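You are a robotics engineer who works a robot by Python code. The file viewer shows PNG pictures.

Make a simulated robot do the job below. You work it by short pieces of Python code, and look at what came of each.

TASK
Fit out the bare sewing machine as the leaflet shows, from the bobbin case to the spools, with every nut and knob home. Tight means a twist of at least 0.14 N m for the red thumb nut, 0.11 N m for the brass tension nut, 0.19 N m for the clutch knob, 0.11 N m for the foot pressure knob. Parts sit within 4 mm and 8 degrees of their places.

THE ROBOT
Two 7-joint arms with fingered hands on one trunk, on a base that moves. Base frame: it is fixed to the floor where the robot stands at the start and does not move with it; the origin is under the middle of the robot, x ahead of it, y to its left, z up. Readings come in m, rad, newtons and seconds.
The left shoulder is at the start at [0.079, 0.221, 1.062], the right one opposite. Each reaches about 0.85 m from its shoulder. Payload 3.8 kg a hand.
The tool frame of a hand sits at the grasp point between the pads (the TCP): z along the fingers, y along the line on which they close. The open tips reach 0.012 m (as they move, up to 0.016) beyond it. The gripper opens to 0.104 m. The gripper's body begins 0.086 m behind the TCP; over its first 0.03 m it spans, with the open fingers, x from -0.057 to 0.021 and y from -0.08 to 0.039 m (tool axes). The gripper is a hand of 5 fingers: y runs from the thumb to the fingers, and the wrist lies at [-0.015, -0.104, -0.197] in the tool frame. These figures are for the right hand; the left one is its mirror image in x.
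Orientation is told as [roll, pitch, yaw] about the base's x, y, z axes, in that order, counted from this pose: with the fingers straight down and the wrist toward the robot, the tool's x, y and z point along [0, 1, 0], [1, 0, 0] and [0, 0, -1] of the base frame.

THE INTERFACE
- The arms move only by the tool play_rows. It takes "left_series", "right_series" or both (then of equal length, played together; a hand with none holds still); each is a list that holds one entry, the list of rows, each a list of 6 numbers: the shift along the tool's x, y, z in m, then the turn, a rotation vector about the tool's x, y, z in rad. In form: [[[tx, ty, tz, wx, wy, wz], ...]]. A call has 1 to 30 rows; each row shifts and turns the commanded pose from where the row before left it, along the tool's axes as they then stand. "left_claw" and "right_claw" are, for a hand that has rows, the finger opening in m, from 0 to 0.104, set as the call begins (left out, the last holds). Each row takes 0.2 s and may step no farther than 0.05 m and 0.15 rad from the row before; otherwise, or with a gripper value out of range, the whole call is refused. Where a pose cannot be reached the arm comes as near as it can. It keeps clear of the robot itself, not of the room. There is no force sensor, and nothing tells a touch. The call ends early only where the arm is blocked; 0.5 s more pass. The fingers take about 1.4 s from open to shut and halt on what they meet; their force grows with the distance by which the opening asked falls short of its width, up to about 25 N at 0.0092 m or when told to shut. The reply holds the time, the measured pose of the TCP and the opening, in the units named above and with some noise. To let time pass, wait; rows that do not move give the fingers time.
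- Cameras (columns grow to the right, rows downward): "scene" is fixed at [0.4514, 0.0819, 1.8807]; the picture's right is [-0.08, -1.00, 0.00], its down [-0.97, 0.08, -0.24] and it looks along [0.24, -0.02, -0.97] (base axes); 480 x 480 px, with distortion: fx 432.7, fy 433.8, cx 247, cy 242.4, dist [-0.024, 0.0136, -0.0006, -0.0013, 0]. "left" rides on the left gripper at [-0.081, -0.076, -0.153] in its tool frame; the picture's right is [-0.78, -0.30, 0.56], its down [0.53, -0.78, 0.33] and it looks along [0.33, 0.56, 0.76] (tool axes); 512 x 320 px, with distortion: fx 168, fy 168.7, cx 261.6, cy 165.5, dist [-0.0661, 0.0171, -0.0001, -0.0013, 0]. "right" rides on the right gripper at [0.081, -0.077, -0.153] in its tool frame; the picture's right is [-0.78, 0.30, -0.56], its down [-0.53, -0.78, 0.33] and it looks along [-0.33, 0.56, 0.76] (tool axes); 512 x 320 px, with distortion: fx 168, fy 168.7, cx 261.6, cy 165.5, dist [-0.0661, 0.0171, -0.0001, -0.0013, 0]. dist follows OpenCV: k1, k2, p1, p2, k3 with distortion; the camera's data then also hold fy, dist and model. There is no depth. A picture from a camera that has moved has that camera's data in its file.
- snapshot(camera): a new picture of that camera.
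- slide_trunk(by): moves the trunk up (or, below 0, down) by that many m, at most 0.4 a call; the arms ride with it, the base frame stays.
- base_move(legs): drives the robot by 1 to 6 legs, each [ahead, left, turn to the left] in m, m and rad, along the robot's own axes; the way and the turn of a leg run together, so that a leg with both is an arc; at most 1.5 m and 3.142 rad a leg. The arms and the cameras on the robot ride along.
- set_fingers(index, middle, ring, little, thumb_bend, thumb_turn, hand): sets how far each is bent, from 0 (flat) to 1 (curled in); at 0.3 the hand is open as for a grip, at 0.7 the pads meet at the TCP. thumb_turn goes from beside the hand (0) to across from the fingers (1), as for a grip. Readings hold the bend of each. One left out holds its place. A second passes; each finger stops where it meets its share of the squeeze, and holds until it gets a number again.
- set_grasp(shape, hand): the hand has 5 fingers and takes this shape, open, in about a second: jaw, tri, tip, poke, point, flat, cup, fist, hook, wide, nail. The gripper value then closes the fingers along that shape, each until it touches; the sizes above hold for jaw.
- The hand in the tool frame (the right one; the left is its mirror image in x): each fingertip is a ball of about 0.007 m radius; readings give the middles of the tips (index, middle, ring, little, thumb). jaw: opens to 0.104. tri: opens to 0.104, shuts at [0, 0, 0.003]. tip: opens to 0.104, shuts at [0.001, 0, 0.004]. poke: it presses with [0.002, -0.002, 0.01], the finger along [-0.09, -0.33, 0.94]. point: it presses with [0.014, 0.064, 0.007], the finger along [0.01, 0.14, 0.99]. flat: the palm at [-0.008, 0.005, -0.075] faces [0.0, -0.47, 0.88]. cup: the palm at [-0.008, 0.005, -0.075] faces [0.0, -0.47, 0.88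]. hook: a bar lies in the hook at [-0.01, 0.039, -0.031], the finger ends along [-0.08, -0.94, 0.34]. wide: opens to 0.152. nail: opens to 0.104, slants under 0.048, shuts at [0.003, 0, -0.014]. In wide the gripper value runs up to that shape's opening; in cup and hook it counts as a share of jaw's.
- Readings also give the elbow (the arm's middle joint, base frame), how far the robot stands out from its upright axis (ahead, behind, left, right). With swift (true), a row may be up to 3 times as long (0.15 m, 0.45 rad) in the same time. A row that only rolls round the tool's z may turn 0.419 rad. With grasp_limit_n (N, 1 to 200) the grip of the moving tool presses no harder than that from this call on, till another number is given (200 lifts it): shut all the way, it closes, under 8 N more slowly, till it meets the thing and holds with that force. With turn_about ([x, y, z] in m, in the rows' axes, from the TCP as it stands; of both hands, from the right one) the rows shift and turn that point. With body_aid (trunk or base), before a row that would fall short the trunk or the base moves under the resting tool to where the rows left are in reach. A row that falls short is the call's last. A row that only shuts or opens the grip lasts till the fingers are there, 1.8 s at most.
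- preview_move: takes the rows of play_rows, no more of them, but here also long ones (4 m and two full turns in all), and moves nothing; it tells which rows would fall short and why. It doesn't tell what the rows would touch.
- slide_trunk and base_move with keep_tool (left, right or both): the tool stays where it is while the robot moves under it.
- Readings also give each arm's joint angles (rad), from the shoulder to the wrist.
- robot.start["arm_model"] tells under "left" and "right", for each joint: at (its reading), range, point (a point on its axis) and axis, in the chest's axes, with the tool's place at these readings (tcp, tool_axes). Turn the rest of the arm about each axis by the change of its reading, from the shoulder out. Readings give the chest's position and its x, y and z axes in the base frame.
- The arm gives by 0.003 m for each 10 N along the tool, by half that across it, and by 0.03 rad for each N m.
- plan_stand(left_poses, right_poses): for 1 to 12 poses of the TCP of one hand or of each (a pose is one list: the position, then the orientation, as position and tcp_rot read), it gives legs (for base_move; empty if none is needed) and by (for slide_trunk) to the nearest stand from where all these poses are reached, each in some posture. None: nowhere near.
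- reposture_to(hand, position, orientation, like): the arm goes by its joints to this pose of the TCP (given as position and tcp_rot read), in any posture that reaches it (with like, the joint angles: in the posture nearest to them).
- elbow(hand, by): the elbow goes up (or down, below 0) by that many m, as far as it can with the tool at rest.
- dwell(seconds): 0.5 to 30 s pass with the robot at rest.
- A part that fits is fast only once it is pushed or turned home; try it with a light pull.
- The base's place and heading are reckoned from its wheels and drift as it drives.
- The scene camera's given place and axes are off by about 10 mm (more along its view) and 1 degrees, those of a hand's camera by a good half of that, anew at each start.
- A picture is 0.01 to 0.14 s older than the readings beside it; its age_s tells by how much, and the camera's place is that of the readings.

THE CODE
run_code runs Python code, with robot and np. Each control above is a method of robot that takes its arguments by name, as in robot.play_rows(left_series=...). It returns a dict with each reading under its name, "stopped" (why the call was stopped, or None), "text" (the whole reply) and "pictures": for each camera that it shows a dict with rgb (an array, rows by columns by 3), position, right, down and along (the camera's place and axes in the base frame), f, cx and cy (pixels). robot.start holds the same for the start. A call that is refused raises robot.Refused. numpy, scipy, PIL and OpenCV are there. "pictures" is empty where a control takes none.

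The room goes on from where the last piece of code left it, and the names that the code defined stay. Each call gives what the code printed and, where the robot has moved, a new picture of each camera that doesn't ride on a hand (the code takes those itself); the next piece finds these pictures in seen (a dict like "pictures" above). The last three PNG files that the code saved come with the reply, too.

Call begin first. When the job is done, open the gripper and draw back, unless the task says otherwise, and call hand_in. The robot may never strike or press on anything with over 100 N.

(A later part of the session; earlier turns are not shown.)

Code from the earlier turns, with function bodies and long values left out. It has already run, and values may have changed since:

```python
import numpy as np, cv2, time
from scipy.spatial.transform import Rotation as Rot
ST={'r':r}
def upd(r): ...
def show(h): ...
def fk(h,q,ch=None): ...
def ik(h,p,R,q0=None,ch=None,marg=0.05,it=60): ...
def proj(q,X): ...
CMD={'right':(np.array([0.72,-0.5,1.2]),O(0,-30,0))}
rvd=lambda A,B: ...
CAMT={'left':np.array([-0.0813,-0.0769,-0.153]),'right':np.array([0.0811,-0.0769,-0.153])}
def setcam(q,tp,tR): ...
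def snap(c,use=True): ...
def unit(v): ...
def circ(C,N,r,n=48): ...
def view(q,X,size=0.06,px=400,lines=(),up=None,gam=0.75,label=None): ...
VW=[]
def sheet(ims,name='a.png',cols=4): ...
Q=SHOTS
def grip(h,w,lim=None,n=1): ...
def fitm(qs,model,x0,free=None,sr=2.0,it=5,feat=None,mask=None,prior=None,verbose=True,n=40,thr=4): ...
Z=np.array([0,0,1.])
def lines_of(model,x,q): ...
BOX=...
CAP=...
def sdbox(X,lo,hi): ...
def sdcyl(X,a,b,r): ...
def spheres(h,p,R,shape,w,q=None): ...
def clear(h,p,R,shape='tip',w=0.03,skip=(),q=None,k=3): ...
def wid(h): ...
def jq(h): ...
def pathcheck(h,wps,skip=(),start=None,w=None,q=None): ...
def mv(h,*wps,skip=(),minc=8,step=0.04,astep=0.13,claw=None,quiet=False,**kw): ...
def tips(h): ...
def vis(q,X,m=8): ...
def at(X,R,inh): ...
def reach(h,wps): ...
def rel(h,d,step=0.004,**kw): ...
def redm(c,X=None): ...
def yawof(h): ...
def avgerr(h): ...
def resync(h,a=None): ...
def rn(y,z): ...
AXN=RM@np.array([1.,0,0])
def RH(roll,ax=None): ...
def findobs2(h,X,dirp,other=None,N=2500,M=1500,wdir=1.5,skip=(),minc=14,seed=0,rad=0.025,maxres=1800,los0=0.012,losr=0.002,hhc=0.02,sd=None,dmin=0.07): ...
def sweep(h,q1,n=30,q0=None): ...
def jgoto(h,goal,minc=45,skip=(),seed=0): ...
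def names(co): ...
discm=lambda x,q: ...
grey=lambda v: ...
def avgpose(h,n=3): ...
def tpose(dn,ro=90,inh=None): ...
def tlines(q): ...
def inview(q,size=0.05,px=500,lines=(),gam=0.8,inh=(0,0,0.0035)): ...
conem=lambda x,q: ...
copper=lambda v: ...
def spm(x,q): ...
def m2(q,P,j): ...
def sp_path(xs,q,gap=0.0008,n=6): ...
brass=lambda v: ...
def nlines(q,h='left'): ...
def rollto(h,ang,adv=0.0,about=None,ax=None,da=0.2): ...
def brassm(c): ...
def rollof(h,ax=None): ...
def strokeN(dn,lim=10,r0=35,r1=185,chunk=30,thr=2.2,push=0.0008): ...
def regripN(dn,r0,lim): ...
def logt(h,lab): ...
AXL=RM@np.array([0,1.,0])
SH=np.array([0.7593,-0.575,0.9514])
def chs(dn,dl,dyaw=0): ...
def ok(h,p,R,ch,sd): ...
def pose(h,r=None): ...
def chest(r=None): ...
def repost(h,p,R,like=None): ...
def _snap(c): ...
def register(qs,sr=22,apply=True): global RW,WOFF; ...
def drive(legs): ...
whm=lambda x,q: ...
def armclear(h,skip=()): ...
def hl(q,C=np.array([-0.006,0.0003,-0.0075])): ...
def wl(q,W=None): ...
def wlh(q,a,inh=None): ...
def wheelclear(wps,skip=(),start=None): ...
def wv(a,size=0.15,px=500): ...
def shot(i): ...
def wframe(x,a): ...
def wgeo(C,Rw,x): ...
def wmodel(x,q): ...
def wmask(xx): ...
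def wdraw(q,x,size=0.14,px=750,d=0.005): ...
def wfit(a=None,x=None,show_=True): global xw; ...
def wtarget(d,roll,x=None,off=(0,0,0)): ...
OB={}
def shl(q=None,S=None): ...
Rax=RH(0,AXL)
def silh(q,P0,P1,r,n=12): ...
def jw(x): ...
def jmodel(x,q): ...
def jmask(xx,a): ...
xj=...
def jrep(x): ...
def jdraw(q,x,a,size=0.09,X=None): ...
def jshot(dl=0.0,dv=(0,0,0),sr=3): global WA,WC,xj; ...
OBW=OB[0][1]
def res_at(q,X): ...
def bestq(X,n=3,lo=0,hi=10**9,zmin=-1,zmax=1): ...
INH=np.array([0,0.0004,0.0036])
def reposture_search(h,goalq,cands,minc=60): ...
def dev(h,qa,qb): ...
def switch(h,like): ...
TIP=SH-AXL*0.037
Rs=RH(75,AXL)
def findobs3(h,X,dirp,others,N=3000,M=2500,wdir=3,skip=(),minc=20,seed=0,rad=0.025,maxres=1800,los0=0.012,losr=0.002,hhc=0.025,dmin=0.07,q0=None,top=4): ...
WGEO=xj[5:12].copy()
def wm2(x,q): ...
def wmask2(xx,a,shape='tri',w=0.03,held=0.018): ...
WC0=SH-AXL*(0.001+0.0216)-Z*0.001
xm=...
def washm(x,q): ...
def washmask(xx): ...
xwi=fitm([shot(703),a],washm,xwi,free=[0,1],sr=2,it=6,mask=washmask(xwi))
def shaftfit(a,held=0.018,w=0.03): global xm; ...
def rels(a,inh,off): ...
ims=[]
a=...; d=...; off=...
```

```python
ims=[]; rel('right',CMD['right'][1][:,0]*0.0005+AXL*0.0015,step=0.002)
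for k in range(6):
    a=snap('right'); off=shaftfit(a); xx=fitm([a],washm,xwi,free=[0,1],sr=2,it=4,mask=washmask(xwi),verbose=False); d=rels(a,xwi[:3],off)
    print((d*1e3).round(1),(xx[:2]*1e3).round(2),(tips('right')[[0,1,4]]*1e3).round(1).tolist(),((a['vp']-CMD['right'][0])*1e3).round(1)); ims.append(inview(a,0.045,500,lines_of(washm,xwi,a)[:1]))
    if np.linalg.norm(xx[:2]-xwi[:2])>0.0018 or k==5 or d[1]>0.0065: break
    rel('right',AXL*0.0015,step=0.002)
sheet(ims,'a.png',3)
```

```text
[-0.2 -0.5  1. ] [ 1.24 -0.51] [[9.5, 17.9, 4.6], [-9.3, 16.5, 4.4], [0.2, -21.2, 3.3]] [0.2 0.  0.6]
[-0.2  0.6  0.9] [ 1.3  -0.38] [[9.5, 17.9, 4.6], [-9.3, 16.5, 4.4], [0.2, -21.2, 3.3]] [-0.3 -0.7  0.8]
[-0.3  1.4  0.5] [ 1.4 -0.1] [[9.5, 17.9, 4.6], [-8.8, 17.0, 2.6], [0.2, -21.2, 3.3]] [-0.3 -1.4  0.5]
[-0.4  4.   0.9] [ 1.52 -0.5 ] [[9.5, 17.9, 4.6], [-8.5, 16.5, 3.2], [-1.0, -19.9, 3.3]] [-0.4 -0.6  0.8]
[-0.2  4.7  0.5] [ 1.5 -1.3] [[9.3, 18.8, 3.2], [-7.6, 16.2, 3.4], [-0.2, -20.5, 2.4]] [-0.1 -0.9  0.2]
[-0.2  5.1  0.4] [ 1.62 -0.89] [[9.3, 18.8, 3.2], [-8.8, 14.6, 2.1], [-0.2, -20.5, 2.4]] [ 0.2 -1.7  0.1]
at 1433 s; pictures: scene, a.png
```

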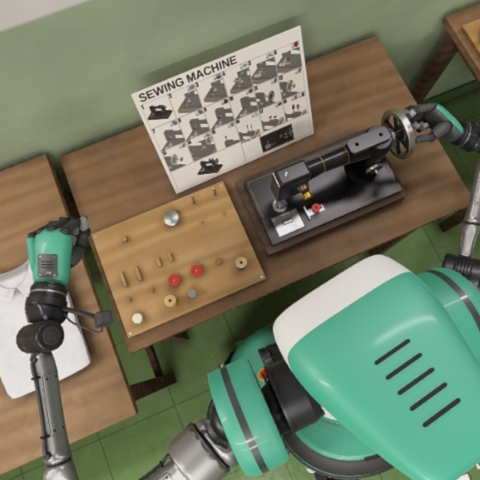

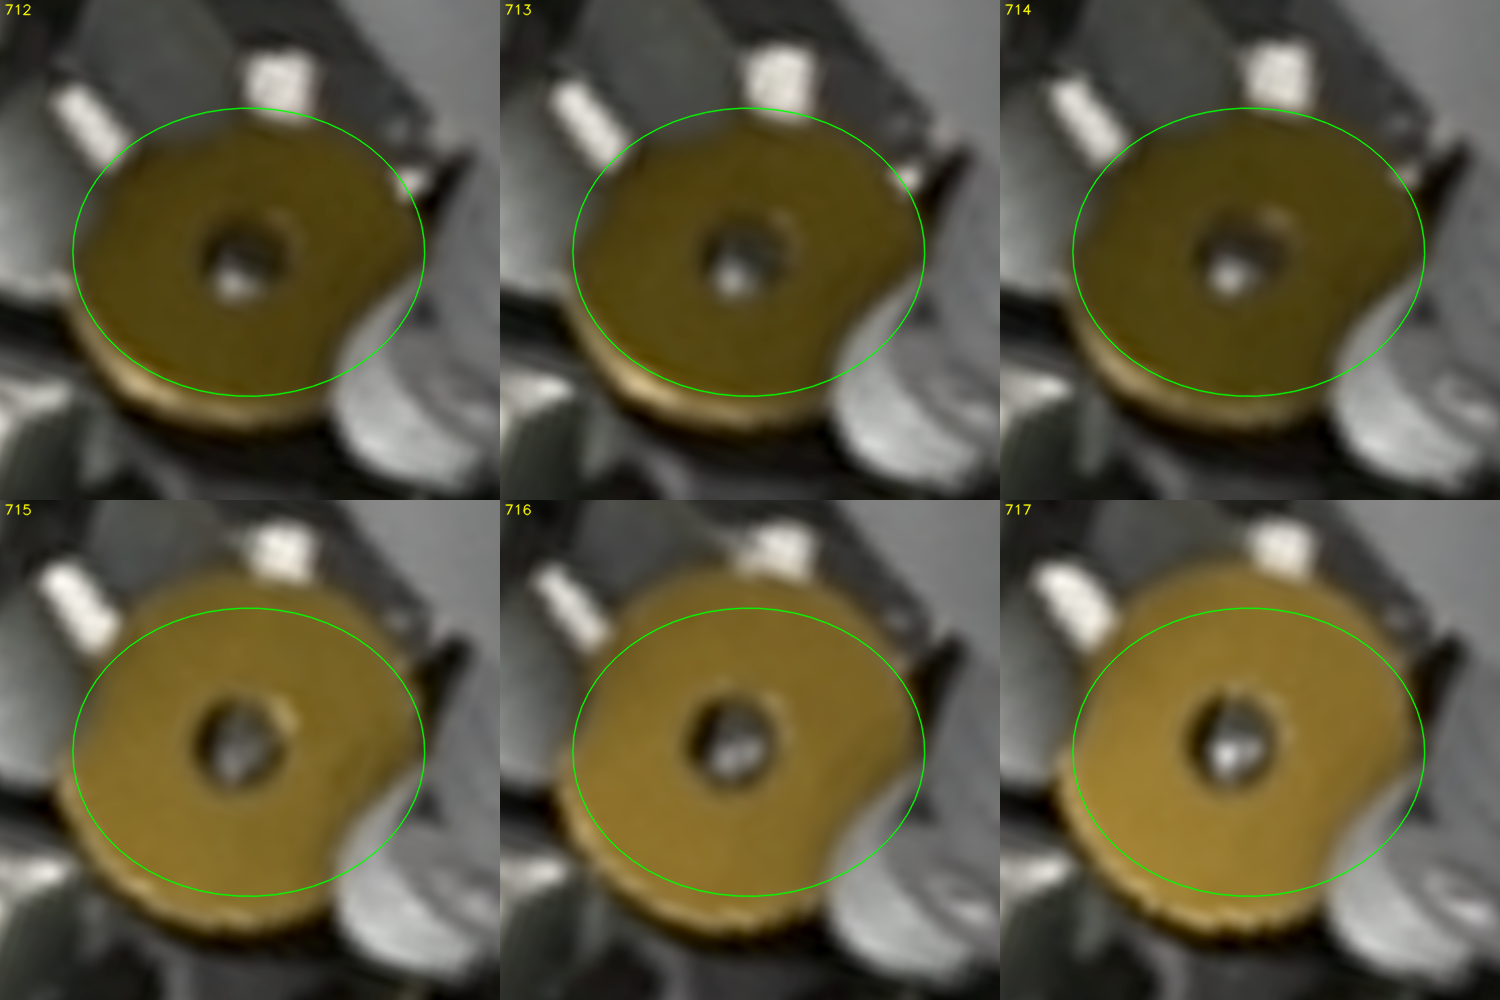

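```python
def washmask2(xx,T):
    def m(q,P,j):
        a=q.get('hand',q); Tw=a['vp']+np.array(T)/1e3@a['vR'].T; v=q['position']-P; v/=np.linalg.norm(v,axis=1)[:,None]
        D=Tw[None]-P[:,None]; s=(D*v[:,None]).sum(2); dist=np.linalg.norm(D-s[...,None]*v[:,None],axis=2)
        ok=(dist[:,2]>0.011)&(dist[:,:2]>0.003).all(1)
        if j==3: ok&=False
        return ok
    return m
ims=[]; x=xwi.copy(); x[6]=0.0035
for i,x0 in ((712,[0.001,-0.0004,0.0038,0,0]),(714,[0.001,0,0.0035,0,0]),(715,[0.001,0,0.003,-0.15,0.15]),(717,[0.001,0,0.002,-0.25,0.25])):
    q=shot(i); x[:5]=x0
    for k in range(2): x=fitm([q],washm,x,free=[0,1,2,3,4],sr=2,it=6,mask=washmask2(x,[[9.3,18.8,3.2],[-8.8,14.6,2.1],[-0.2,-20.5,2.4]]),prior=[.003,.003,.002,.3,.3,1,1,1],verbose=False)
    off=shaftfit(q); tipH=q['vR'].T@(TIP+off-q['vp'])
    print(i,(x[:3]*1e3).round(1),np.degrees(np.arctan(x[3:5])).round(1),'tip in hand',(tipH*1e3).round(1))
    ims+=[inview(q,0.045,375,lines_of(washm,x,q)+shl(S=SH+off)[3:]),inview(q,0.02,375,gam=0.6)]
sheet(ims,'a.png',4)
q=shot(705); q2=shot(686); q3=shot(681)
sheet([view(t,TIP+AXL*0.007,0.035,500,l_) for l_ in ((),shl(S=SH+off)[2:]) for t in (q3,shot(683),q2)],'b.png',3)
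```

```text
712 [0.7 0.2 5.2] [-3.  -2.6] tip in hand [-0.5 -0.2  4.3]
714 [ 2.8 -1.9 -0. ] [-3.2 -2.2] tip in hand [-0.1 -0.1  2.3]
715 [ 3.7 -2.4 -2.9] [-17.3   3.4] tip in hand [-0.5 -0.1 -0.2]
717 [ 3.4 -1.3 -1.8] [-35.    6.5] tip in hand [-0.  -0.1 -1.4]
at 1433 s; pictures: a.png, b.png
```

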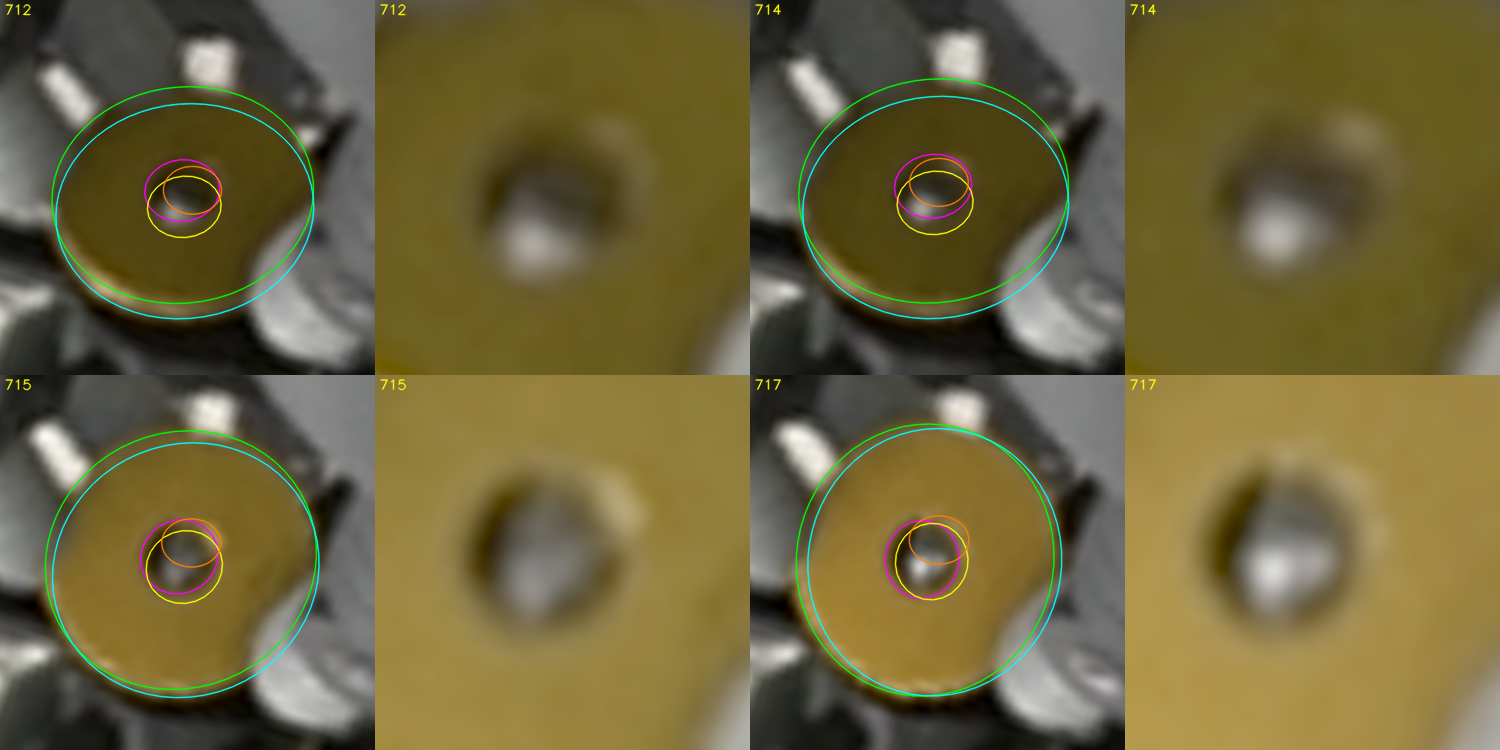

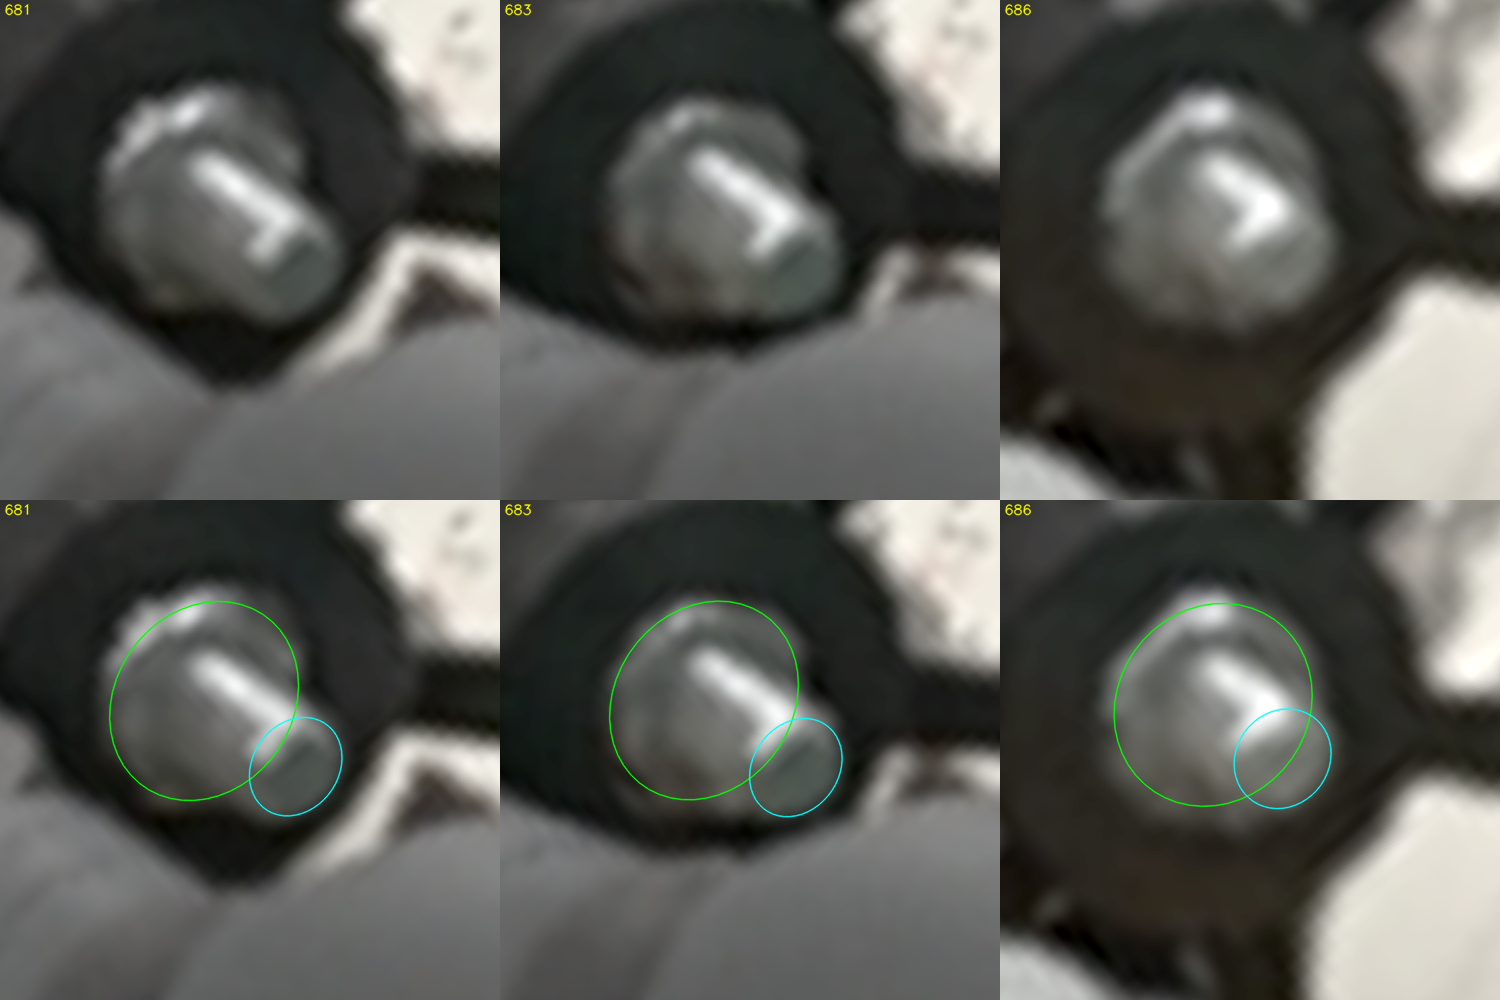

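```python
a=snap('right'); r=grip('right',0,7,n=1) if False else None
print((tips('right')[[0,1,4]]*1e3).round(1).tolist(),((a['vp']-CMD['right'][0])*1e3).round(1))
sheet([inview(shot(717),0.06,750),inview(a,0.06,750)],'a.png',2)
s=snap('scene'); sheet([cv2.resize(s['rgb'][95:165,380:450],None,fx=10,fy=10,interpolation=cv2.INTER_CUBIC)],'b.png',1)
```

```text
[[9.3, 18.8, 3.2], [-8.8, 14.6, 2.1], [-0.2, -20.5, 2.4]] [ 0.2 -1.7  0.1]
at 1433 s; pictures: a.png, b.png
```

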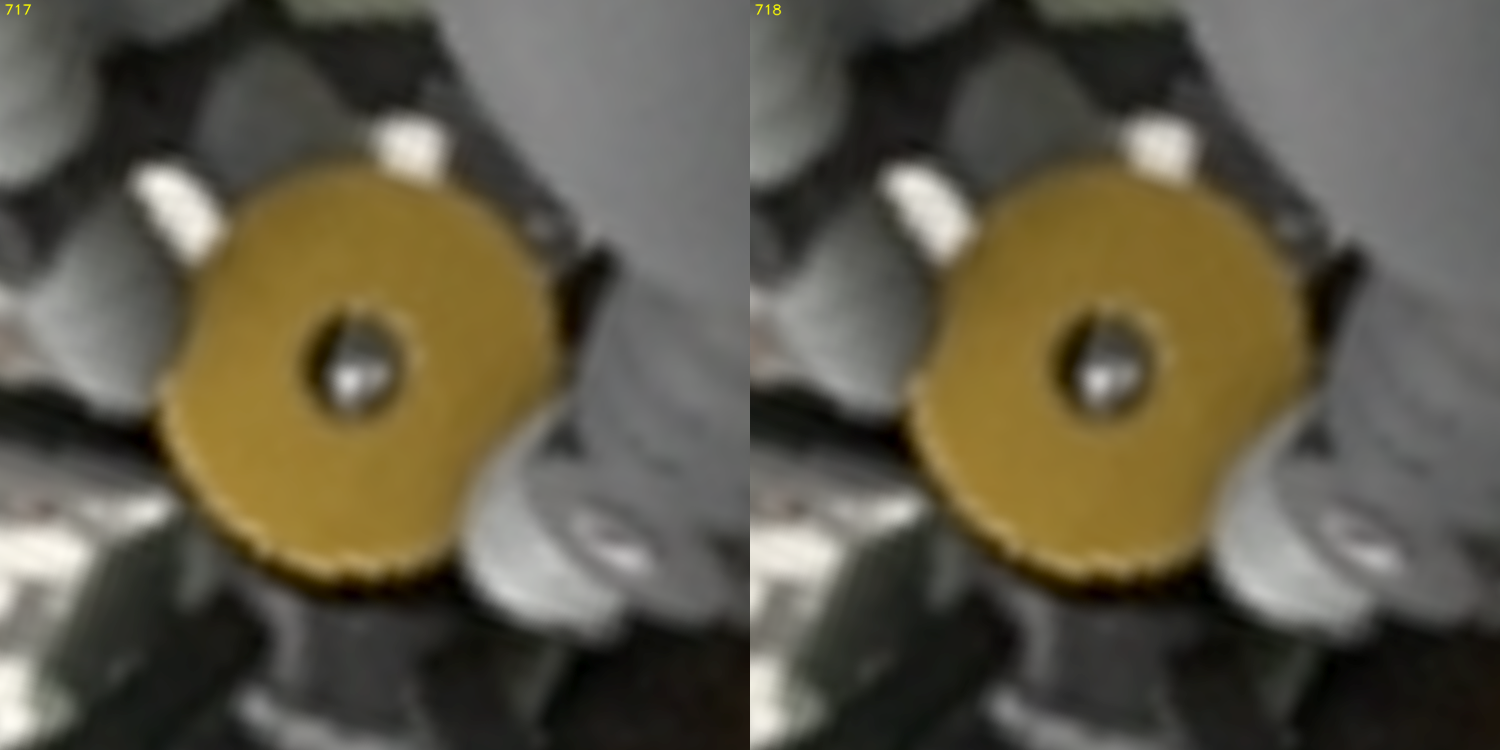

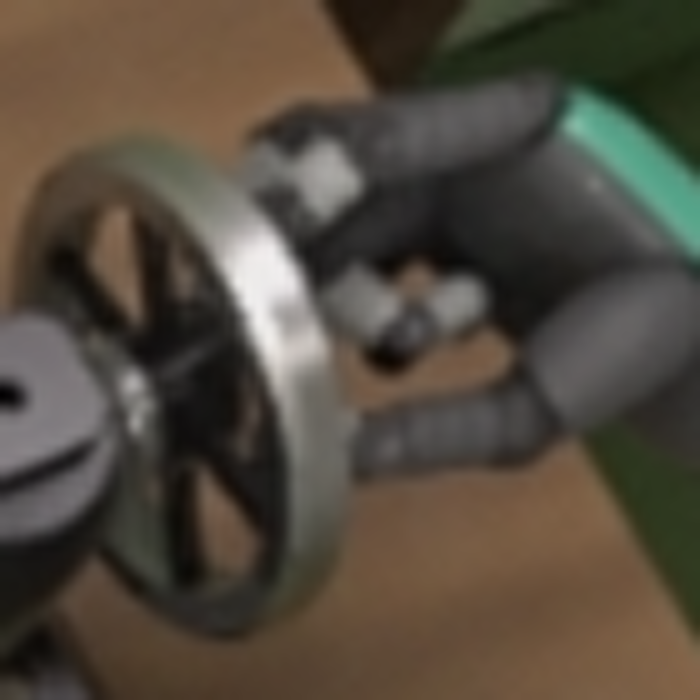

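```python
rel('right',-AXL*0.0025,step=0.001); a=snap('right'); print((tips('right')[[0,1,4]]*1e3).round(1).tolist(),((a['vp']-CMD['right'][0])*1e3).round(1),wid('right'))
upd(robot.dwell(seconds=1.5)); a2=snap('right'); print((tips('right')[[0,1,4]]*1e3).round(1).tolist(),wid('right'))
sheet([inview(a,0.06,750),inview(a2,0.06,750)],'a.png',2)
p,R,q=OBW; c=setcam(dict(cam='left'),p,R); print(c['position'],unit(c['position']-TIP),proj(c,TIP))
```

```text
[[9.3, 18.8, 3.2], [-8.8, 14.6, 2.1], [-0.2, -20.5, 2.4]] [ 0.1 -0.2  0.2] 0.0225
[[9.3, 18.8, 3.2], [-8.8, 14.6, 2.1], [-0.2, -20.5, 2.4]] 0.0225
[ 0.6385 -0.4881  0.9829] [-0.686   0.7051  0.1795] [436.463  221.2597]
at 1436 s; pictures: scene, a.png
```

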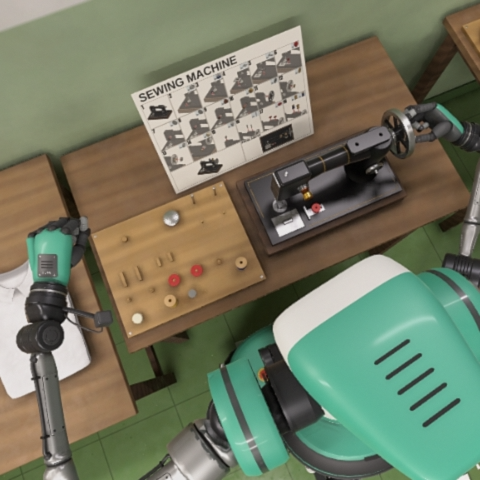

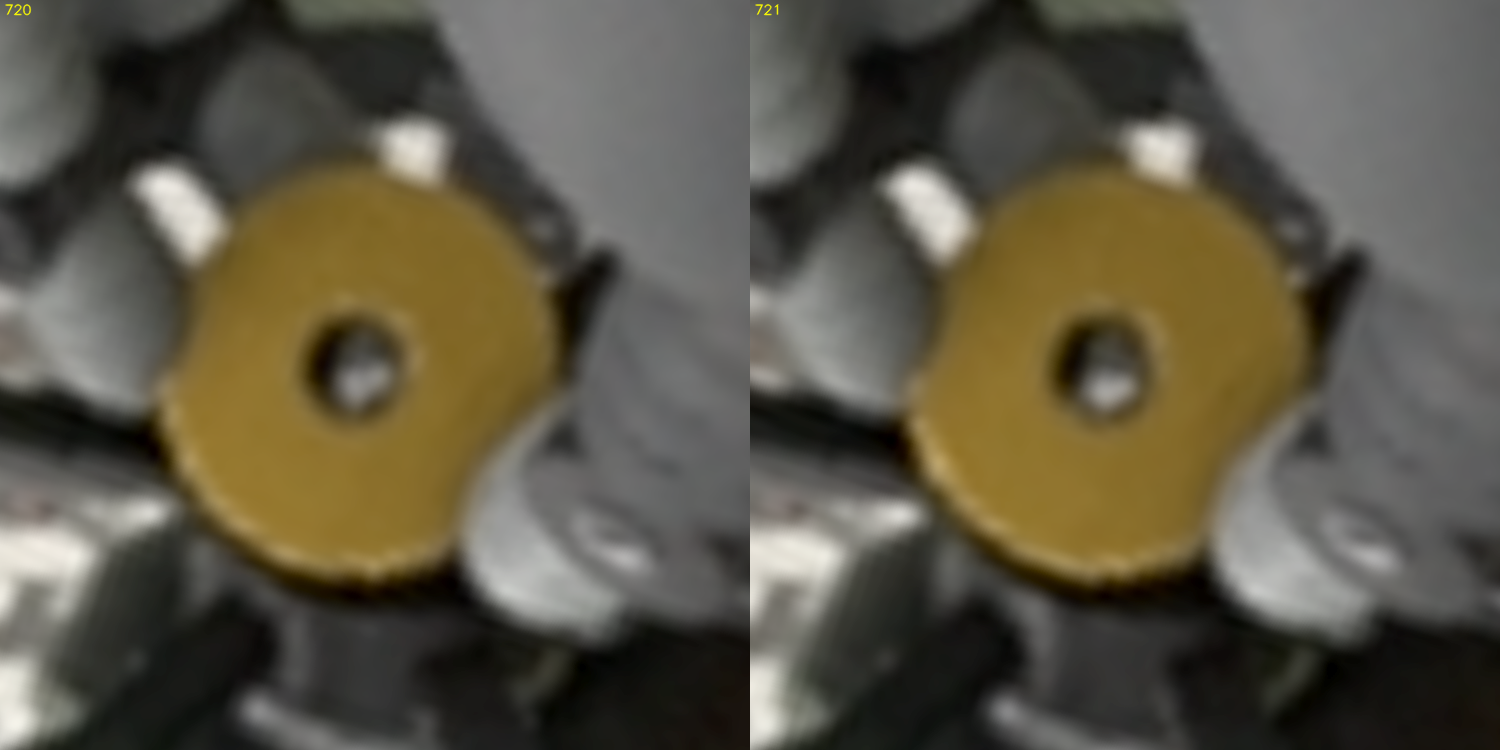

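```python
rel('right',-AXL*0.010,step=0.002); a=snap('right'); print((tips('right')[[0,1,4]]*1e3).round(1).tolist(),wid('right'))
sheet([inview(a,0.06,600)],'a.png',1)
oth_=[(CMD['right'][0]+AXL*d,CMD['right'][1],'tri',0.03,jq('right')) for d in (0,0.02)]
OB[5]=findobs3('left',TIP,[-0.79,0.60,0.1],oth_,skip=('shaft','shaft2','collar','wheelM'),q0=OBW[2],N=1500,M=3000,wdir=10,top=3)
```

```text
[[9.3, 18.8, 3.2], [-8.8, 14.6, 2.1], [-0.2, -20.5, 2.4]] 0.0224
obs s 7.07 [ 0.636 -0.639  1.069] [  88.   -2. -140.] D 0.223 dir [-0.75  0.64  0.17] uv [440. 270.] q [ 2.  -0.2 -1.6  1.6 -0.  -0.3  0.3] elb [ 0.63 -0.09  1.1 ] [(102.2, 'wheelM', 'thumb')]
obs s 6.91 [ 0.622 -0.579  1.121] [ 112.    6. -118.] D 0.261 dir [-0.75  0.64  0.17] uv [461. 125.] q [ 2.2 -0.2 -1.7  1.9 -0.2 -1.   0.2] elb [ 0.62 -0.09  1.15] [(138.9, 'wheelM', 'thumb')]
obs s 7.31 [ 0.797 -0.474  1.065] [ 75. -45. -72.] D 0.175 dir [-0.76  0.62  0.17] uv [435.  58.] q [ 1.6 -0.2 -1.5  1.6 -0.5 -1.4  0.7] elb [ 0.63 -0.09  1.  ] [(47.4, 'top', 'thumb')]
at 1437 s; pictures: scene, a.png
```

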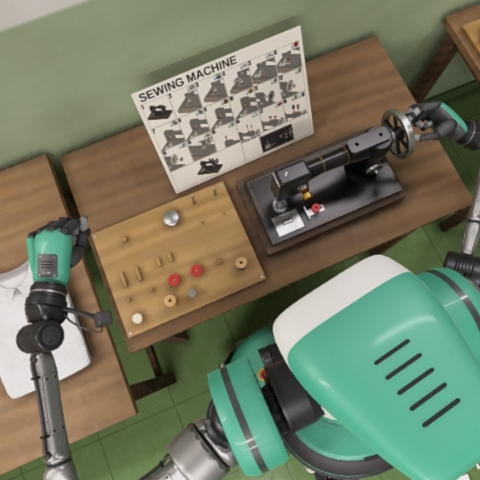

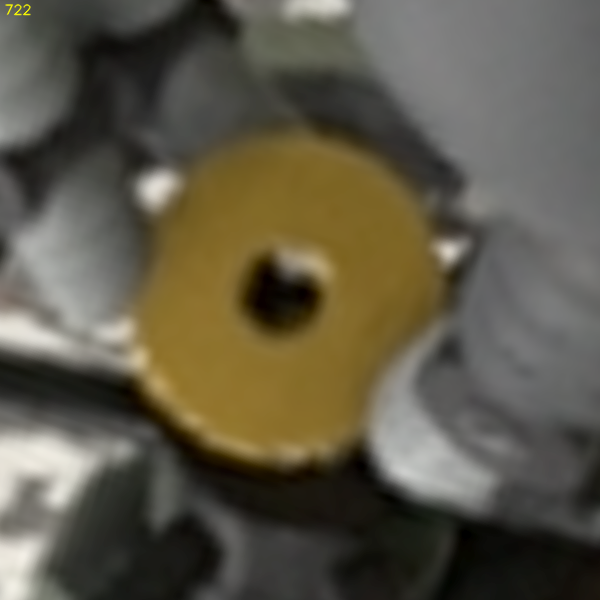

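```python
OB[6]=findobs3('left',TIP,[-0.64,0.60,0.48],oth_,skip=('shaft','shaft2','collar','wheelM'),q0=OB[5][2][2],N=1000,M=2400,wdir=10,top=2,minc=40)
jgoto('left',OB[6][0]); print(resync('left'),Q[-1]['nm']); show('left'); print(armclear('left'))
a=snap('right'); c=snap('left'); c['hand']=a; print((tips('right')[[0,1,4]]*1e3).round(1).tolist(),wid('right'),((a['vp']-CMD['right'][0])*1e3).round(1))
sheet([inview(a,0.06,750),view(c,TIP-AXL*0.005,0.08,750,(),gam=0.6)],'a.png',2)
```

```text
obs s 7.16 [ 0.592 -0.458  0.879] [-28.  24.  28.] D 0.256 dir [-0.64  0.61  0.47] uv [453.  44.] q [ 1.9 -0.1 -1.5  1.9  1.1 -1.6  2.8] elb [ 0.64 -0.07  1.07] [(80.2, 'bed', 'fing')]
obs s 7.34 [ 0.818 -0.485  1.094] [ 65. -30. -70.] D 0.203 dir [-0.63  0.62  0.47] uv [444.  53.] q [ 1.8 -0.2 -1.3  1.6  0.  -1.3  0.4] elb [ 0.64 -0.09  1.05] [(86.8, 'top', 'thumb')]
via [0.743 0.082 1.094] [ 0.5   -0.498  0.973] (158.8, 'head', 'fing', 0.57) 161.8
mv left (225.7, 'side', 'arm') (687.1, 'thumb', 'index')
Traceback (most recent call last):
  File "code286", line 2, in <module>
    jgoto('left',OB[6][0]); print(resync('left'),Q[-1]['nm']); show('left'); print(armclear('left'))
    ~~~~~^^^^^^^^^^^^^^^^^
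  File "code167", line 26, in jgoto
    r=repost(h,b,R1,qb); CMD[h]=(b,R1)
  File "code218", line 11, in repost
    return upd(robot.reposture_to(**a))
               ~~~~~~~~~~~~~~~~~~^^^^^
Refused: it found no way there; nothing moved
at 1438 s; pictures: scene
```

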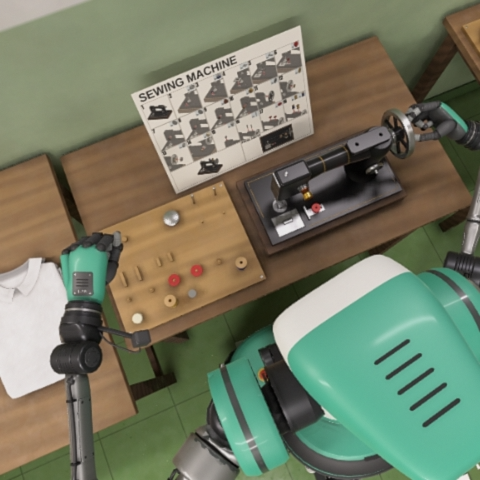

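```python
jgoto('left',OB[6][1]); print(resync('left'),Q[-1]['nm']); show('left'); print(armclear('left'))
a=snap('right'); c=snap('left'); c['hand']=a; print((tips('right')[[0,1,4]]*1e3).round(1).tolist(),wid('right'),((a['vp']-CMD['right'][0])*1e3).round(1))
sheet([inview(a,0.06,750),view(c,TIP-AXL*0.005,0.08,750,(),gam=0.6)],'a.png',2)
```

```text
via [0.727 0.109 1.095] [ 0.789 -0.501  1.147] (91.7, 'head', 'cam', 0.71) 187.8
mv left (248.2, 'side', 'arm') (696.3, 'thumb', 'index')
mv left (86.8, 'top', 'thumb') (153.8, 'thumb', 'index')
(array([0.2, 1. , 0.1]), array([-0.002 , -0.001 , -0.0038])) 31
left p [ 0.8192 -0.4837  1.0946] rpy [ 64.9 -30.  -70.2] w 0.0001 q [ 2.13 -0.16 -1.62  1.56  0.28 -1.28  0.77] t 1444.7
([(155.6, 'top'), (157.1, 'head')], array([ 0.625, -0.085,  1.15 ]))
[[9.3, 18.8, 3.2], [-7.9, 14.8, 2.1], [-0.2, -20.5, 2.4]] 0.0221 [-0.2 -0.1  0.7]
at 1445 s; pictures: scene, a.png
```

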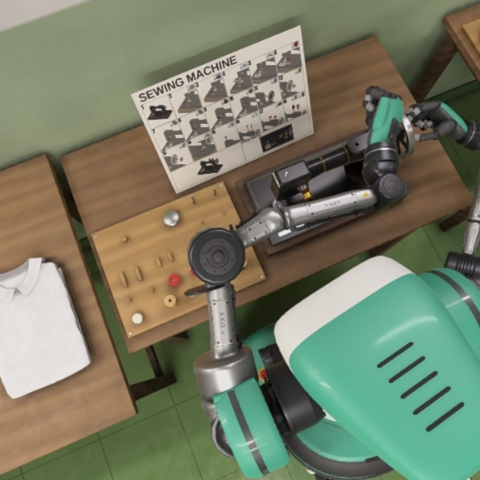

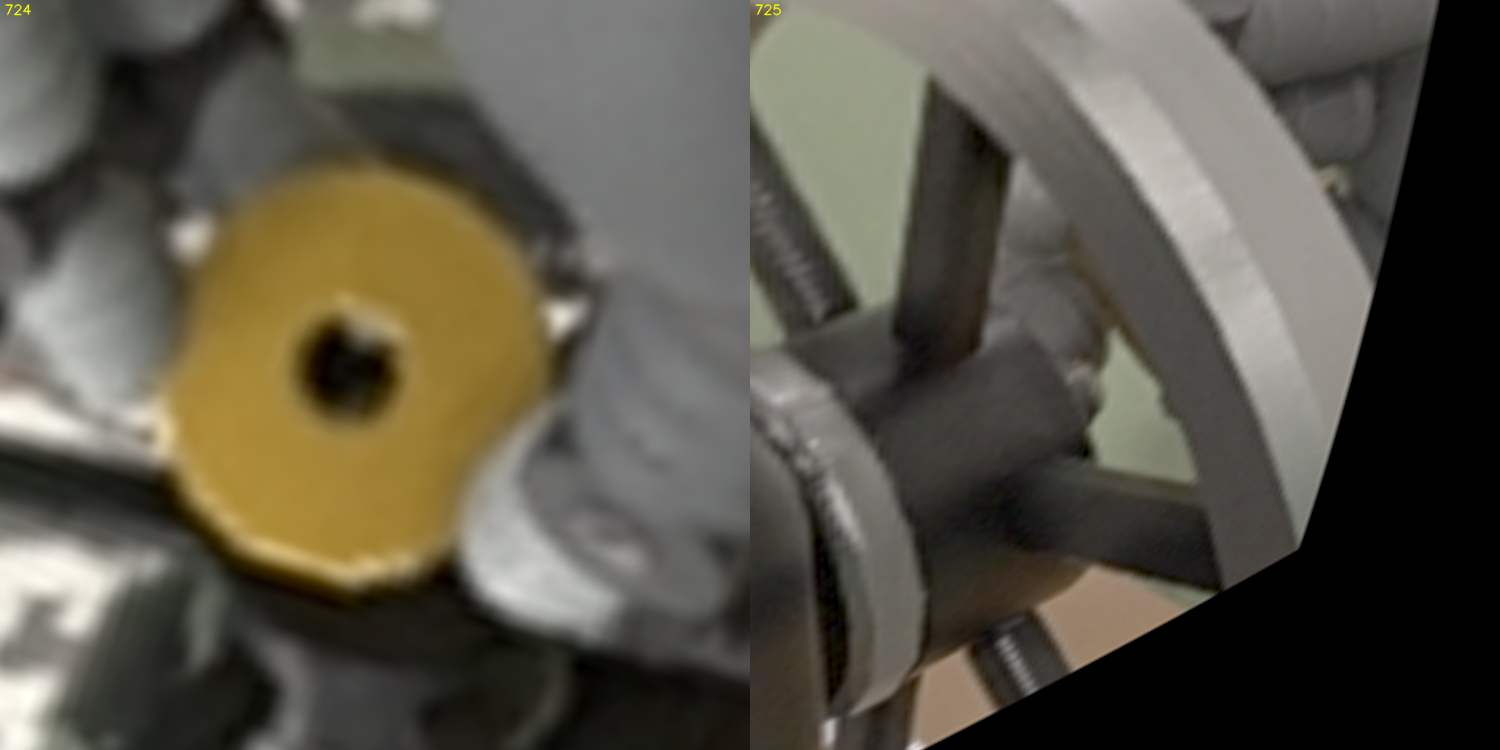

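```python
Xn=TIP-AXL*0.05; p,R=CMD['left']; cp=p+R@CAMT['left']; bst=None
rg=np.random.default_rng(0)
for k in range(400):
    rv=rg.normal(0,0.15,3); R2=Rot.from_rotvec(rv).as_matrix()@R; p2=cp-R2@CAMT['left']; c2=setcam(dict(cam='left'),p2,R2)
    if all(vis(c2,P,12) for P in circ(Xn,cp-Xn,0.03,8)):
        q2,e=ik('left',p2,R2,marg=0.1)
        if e<1e-3 and (bst is None or np.linalg.norm(rv)<bst[0]): bst=(np.linalg.norm(rv),p2,R2)
print(bst[0]); mv('left',(bst[1],bst[2]),minc=30)
rel('right',-AXL*0.038,step=0.01)
a=snap('right'); c=snap('left'); c['hand']=a; print((tips('right')[[0,1,4]]*1e3).round(1).tolist(),wid('right'),((a['vp']-CMD['right'][0])*1e3).round(1),a['nm'],c['nm'])
sheet([inview(a,0.06,750),view(c,a['vp']+a['vR']@INH,0.06,750,(),gam=0.6)],'a.png',2)
```

```text
0.1719849964233907
mv left (86.5, 'top', 'thumb') (137.5, 'thumb', 'index')
[[9.3, 18.8, 3.2], [-9.2, 14.2, 2.7], [0.6, -19.9, 3.3]] 0.0215 [-0.1 -0.2  0.9] 23 11
at 1447 s; pictures: scene, a.png
```

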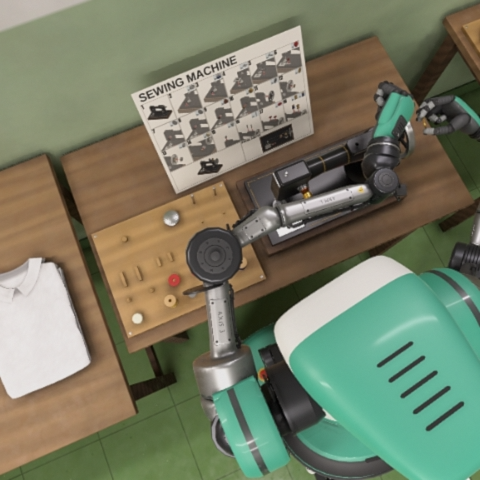

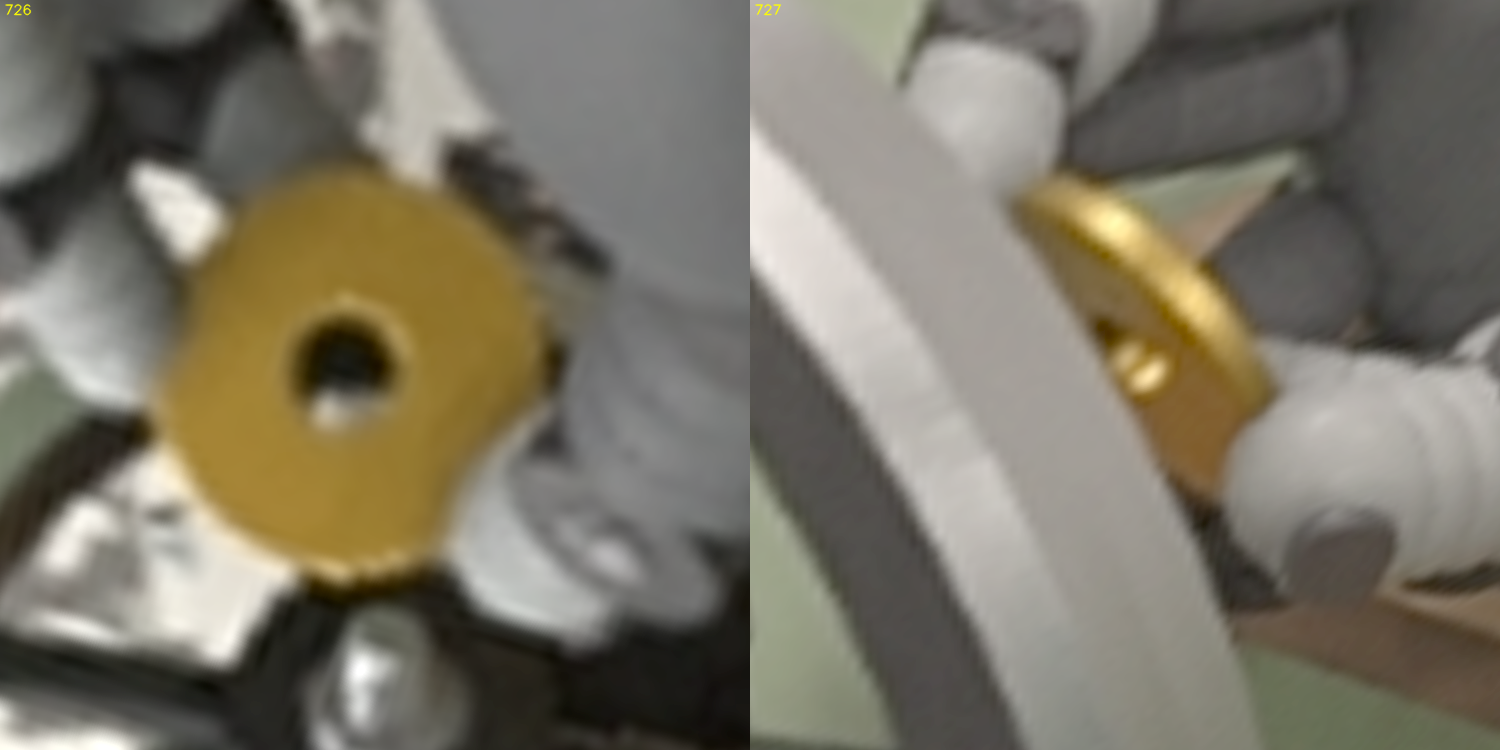

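```python
A1,C1=a,c
offR=shaftfit(A1,held=0.02)
def wmaskL(xx):
    def m(q,P,j):
        C=xx[:3]; z=AXL; v=q['position']-P; dv=v@z
        def rad(d): t=((C+z*d-P)@z)/dv; X=P+v*t[:,None]-C; return np.linalg.norm(X-np.outer(X@z,z),axis=1)
        ok=np.ones(len(P),bool)
        if j==0: ok&=rad(0.0155)<0.044
        if j in(1,2,3,4): ok&=False
        L=P[:,None]+v[:,None]*np.linspace(0,0.8,50)[None,:,None]; Lf=L.reshape(-1,3)
        dd=np.minimum(sdcyl(Lf,SH+AXL*0.05,SH-AXL*0.022,0.019),np.minimum(sdcyl(Lf,*CAP['pillar']),sdbox(Lf,*BOX['top']))); ok&=dd.reshape(len(P),-1).min(1)>0.002
        return ok
    return m
xl=np.r_[WC0,0,0]
for k in range(3): xl=fitm([C1],wm2,xl,sr=5 if k==0 else 2,it=5,mask=wmaskL(xl),prior=[.003]*3+[0.004]*2,verbose=False)
offL=xl[:3]-WC0; print(offR*1e3,offL*1e3)
def washm3(x,q):
    out=washm(x,q); o=(offL-offR) if q['cam']=='left' else 0
    return [(t[0]+o,'all' if q['cam']=='left' else t[1],t[2]) for t in out]
kL=len(VW)-1; vwL=VW[kL]
def tileuv(vw,P):
    q,o,e1,e2,ppm=vw; d=np.cross(e1,e2); v=P-q['position']; D=(o-q['position'])@d; Y=q['position']+v*(D/(v@d))[:,None]-o; return np.c_[Y@e1,Y@e2]*ppm
def washmask3(xx):
    m2=washmask2(xx,[[9.3,18.8,3.2],[-9.2,14.2,2.7],[0.6,-19.9,3.3]])
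    def m(q,P,j):
        if q['cam']=='right': return m2(q,P,j)
        uv=tileuv(vwL,P); u,v=uv[:,0]+750,uv[:,1]; C=P.mean(0); dv=q['position']-C; z=A1['vR']@unit([xx[3],xx[4],1]); s=(P-C)@unit(dv-z*(dv@z))
        ok=(u>1030+(v-200)*0.55)&(v<400)
        if j==0: ok&=s>0.003
        if j==2: ok&=False
        return ok
    return m
x=np.r_[0.003,-0.001,0.001,-0.45,0.1,0.0161,0.0038,0.0046]
for k in range(3): x=fitm([A1,C1],washm3,x,free=[0,1,2,3,4] if k<2 else [0,1,2,3,4,5,6],sr=5 if k==0 else 2,it=6,mask=washmask3(x),prior=[.003,.003,.003,.3,.3,.0003,.0005,1],verbose=False); print((x*1e3).round(2),np.degrees(np.arctan(x[3:5])).round(1))
xwt=x
sheet([inview(A1,0.06,600,lines_of(washm3,x,A1)),view(C1,A1['vp']+A1['vR']@INH,0.06,600,lines_of(washm3,x,C1),gam=0.6),view(A1,WC0,0.16,600,lines_of(wm2,xm,A1)),view(C1,WC0,0.16,600,lines_of(wm2,xl,C1))],'a.png',2)
```

```text
[-0.6757 -1.343   1.3531] [0.6629 0.3569 0.7431]
[   2.76   -0.37    0.07 -524.74  158.35   16.1     3.8     4.6 ] [-27.7   9. ]
[   2.69   -0.27    0.11 -514.58  149.94   16.1     3.8     4.6 ] [-27.2   8.5]
[   3.02   -0.23   -0.1  -578.03  122.98   16.22    2.97    4.6 ] [-30.   7.]
at 1447 s; pictures: a.png
```

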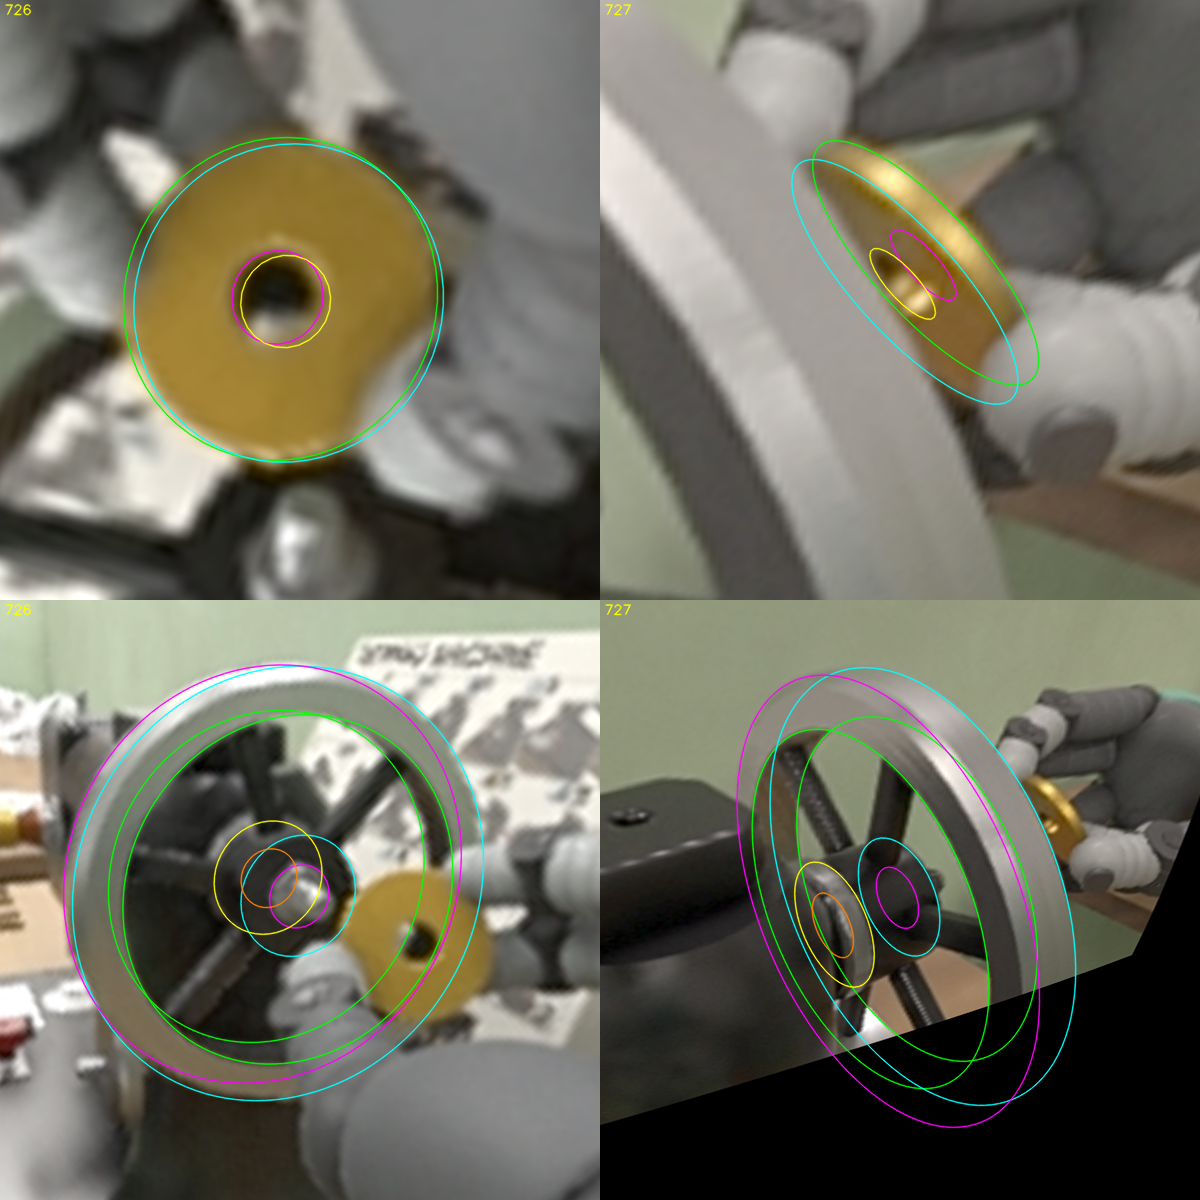

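```python
def wpose(x,d,roll,off=None):
    "hand pose with washer centre d before the tip, square to the shaft"
    off=offR if off is None else off; nW=unit([x[3],x[4],1]); Rl=Rot.align_vectors([nW],[[0,0,1.]])[0].as_matrix(); R=RH(roll,AXL)@Rl.T
    return TIP+off-AXL*d-R@x[:3],R
for roll in (60,75,90,105,120,135,150):
    wps=[wpose(xwt,0.04,roll),wpose(xwt,0.014,roll),wpose(xwt,-0.007,roll)]
    q_,e=ik('right',*wps[-1],jq('right'),chest(),marg=0.1)
    print(roll,pathcheck('right',wps,skip=('shaft','shaft2','wheelM')),reach('right',wps),q_.round(1),round(e,4),fk('right',q_)[2][[3,5]].round(2).tolist(),clear('right',*wps[-1],'tri',0.022,q=q_,skip=('shaft','shaft2'),k=2))
print(ST['r']['right_bend'])
```

```text
60 ((2.4, 'table', 'wrist'), (128.5, 'index', 'thumb'), 0.0) True [ 0.7  0.4  0.5  1.   2.4 -1.8 -0. ] 0.0002 [[0.48, -0.58, 0.83], [0.74, -0.78, 0.81]] [(-10.1, 'wheelM', 'mid'), (2.4, 'table', 'wrist')]
75 ((10.8, 'table', 'wrist'), (131.9, 'index', 'thumb'), 0.0) True [ 0.5  0.4  0.5  1.2  2.4 -1.6  0.2] 0.0 [[0.44, -0.58, 0.82], [0.71, -0.78, 0.82]] [(-10.1, 'wheelM', 'mid'), (10.8, 'table', 'wrist')]
90 ((12.9, 'collar', 'mid'), (135.4, 'index', 'thumb'), 0.0) True [ 0.4  0.4  0.6  1.4  2.3 -1.5  0.5] 0.0 [[0.41, -0.59, 0.81], [0.67, -0.78, 0.84]] [(-10.1, 'wheelM', 'mid'), (12.9, 'collar', 'mid')]
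105 ((12.9, 'collar', 'mid'), (139.6, 'index', 'thumb'), 0.0) True [ 0.2  0.5  0.6  1.5  2.2 -1.4  0.7] 0.0 [[0.37, -0.6, 0.81], [0.65, -0.78, 0.86]] [(-10.1, 'wheelM', 'mid'), (12.9, 'collar', 'mid')]
120 ((12.9, 'collar', 'mid'), (141.6, 'thumb', 'thumb'), 0.0) True [ 0.1  0.6  0.6  1.7  2.2 -1.3  1. ] 0.0 [[0.34, -0.62, 0.83], [0.63, -0.78, 0.89]] [(-10.1, 'wheelM', 'mid'), (12.9, 'collar', 'mid')]
135 ((12.9, 'collar', 'mid'), (137.6, 'thumb', 'thumb'), 0.0) True [ 0.   0.7  0.6  1.8  2.1 -1.2  1.3] 0.0001 [[0.32, -0.65, 0.85], [0.62, -0.78, 0.93]] [(-10.1, 'wheelM', 'mid'), (12.9, 'collar', 'mid')]
150 ((12.9, 'collar', 'mid'), (134.0, 'thumb', 'thumb'), 0.0) True [-0.1  0.8  0.7  1.8  2.1 -1.2  1.6] 0.0001 [[0.31, -0.67, 0.88], [0.61, -0.78, 0.97]] [(-10.1, 'wheelM', 'mid'), (12.9, 'collar', 'mid')]
[0.61, 0.66, 1.0, 1.0, 0.62, 1.0]
at 1447 s; pictures: scene
```

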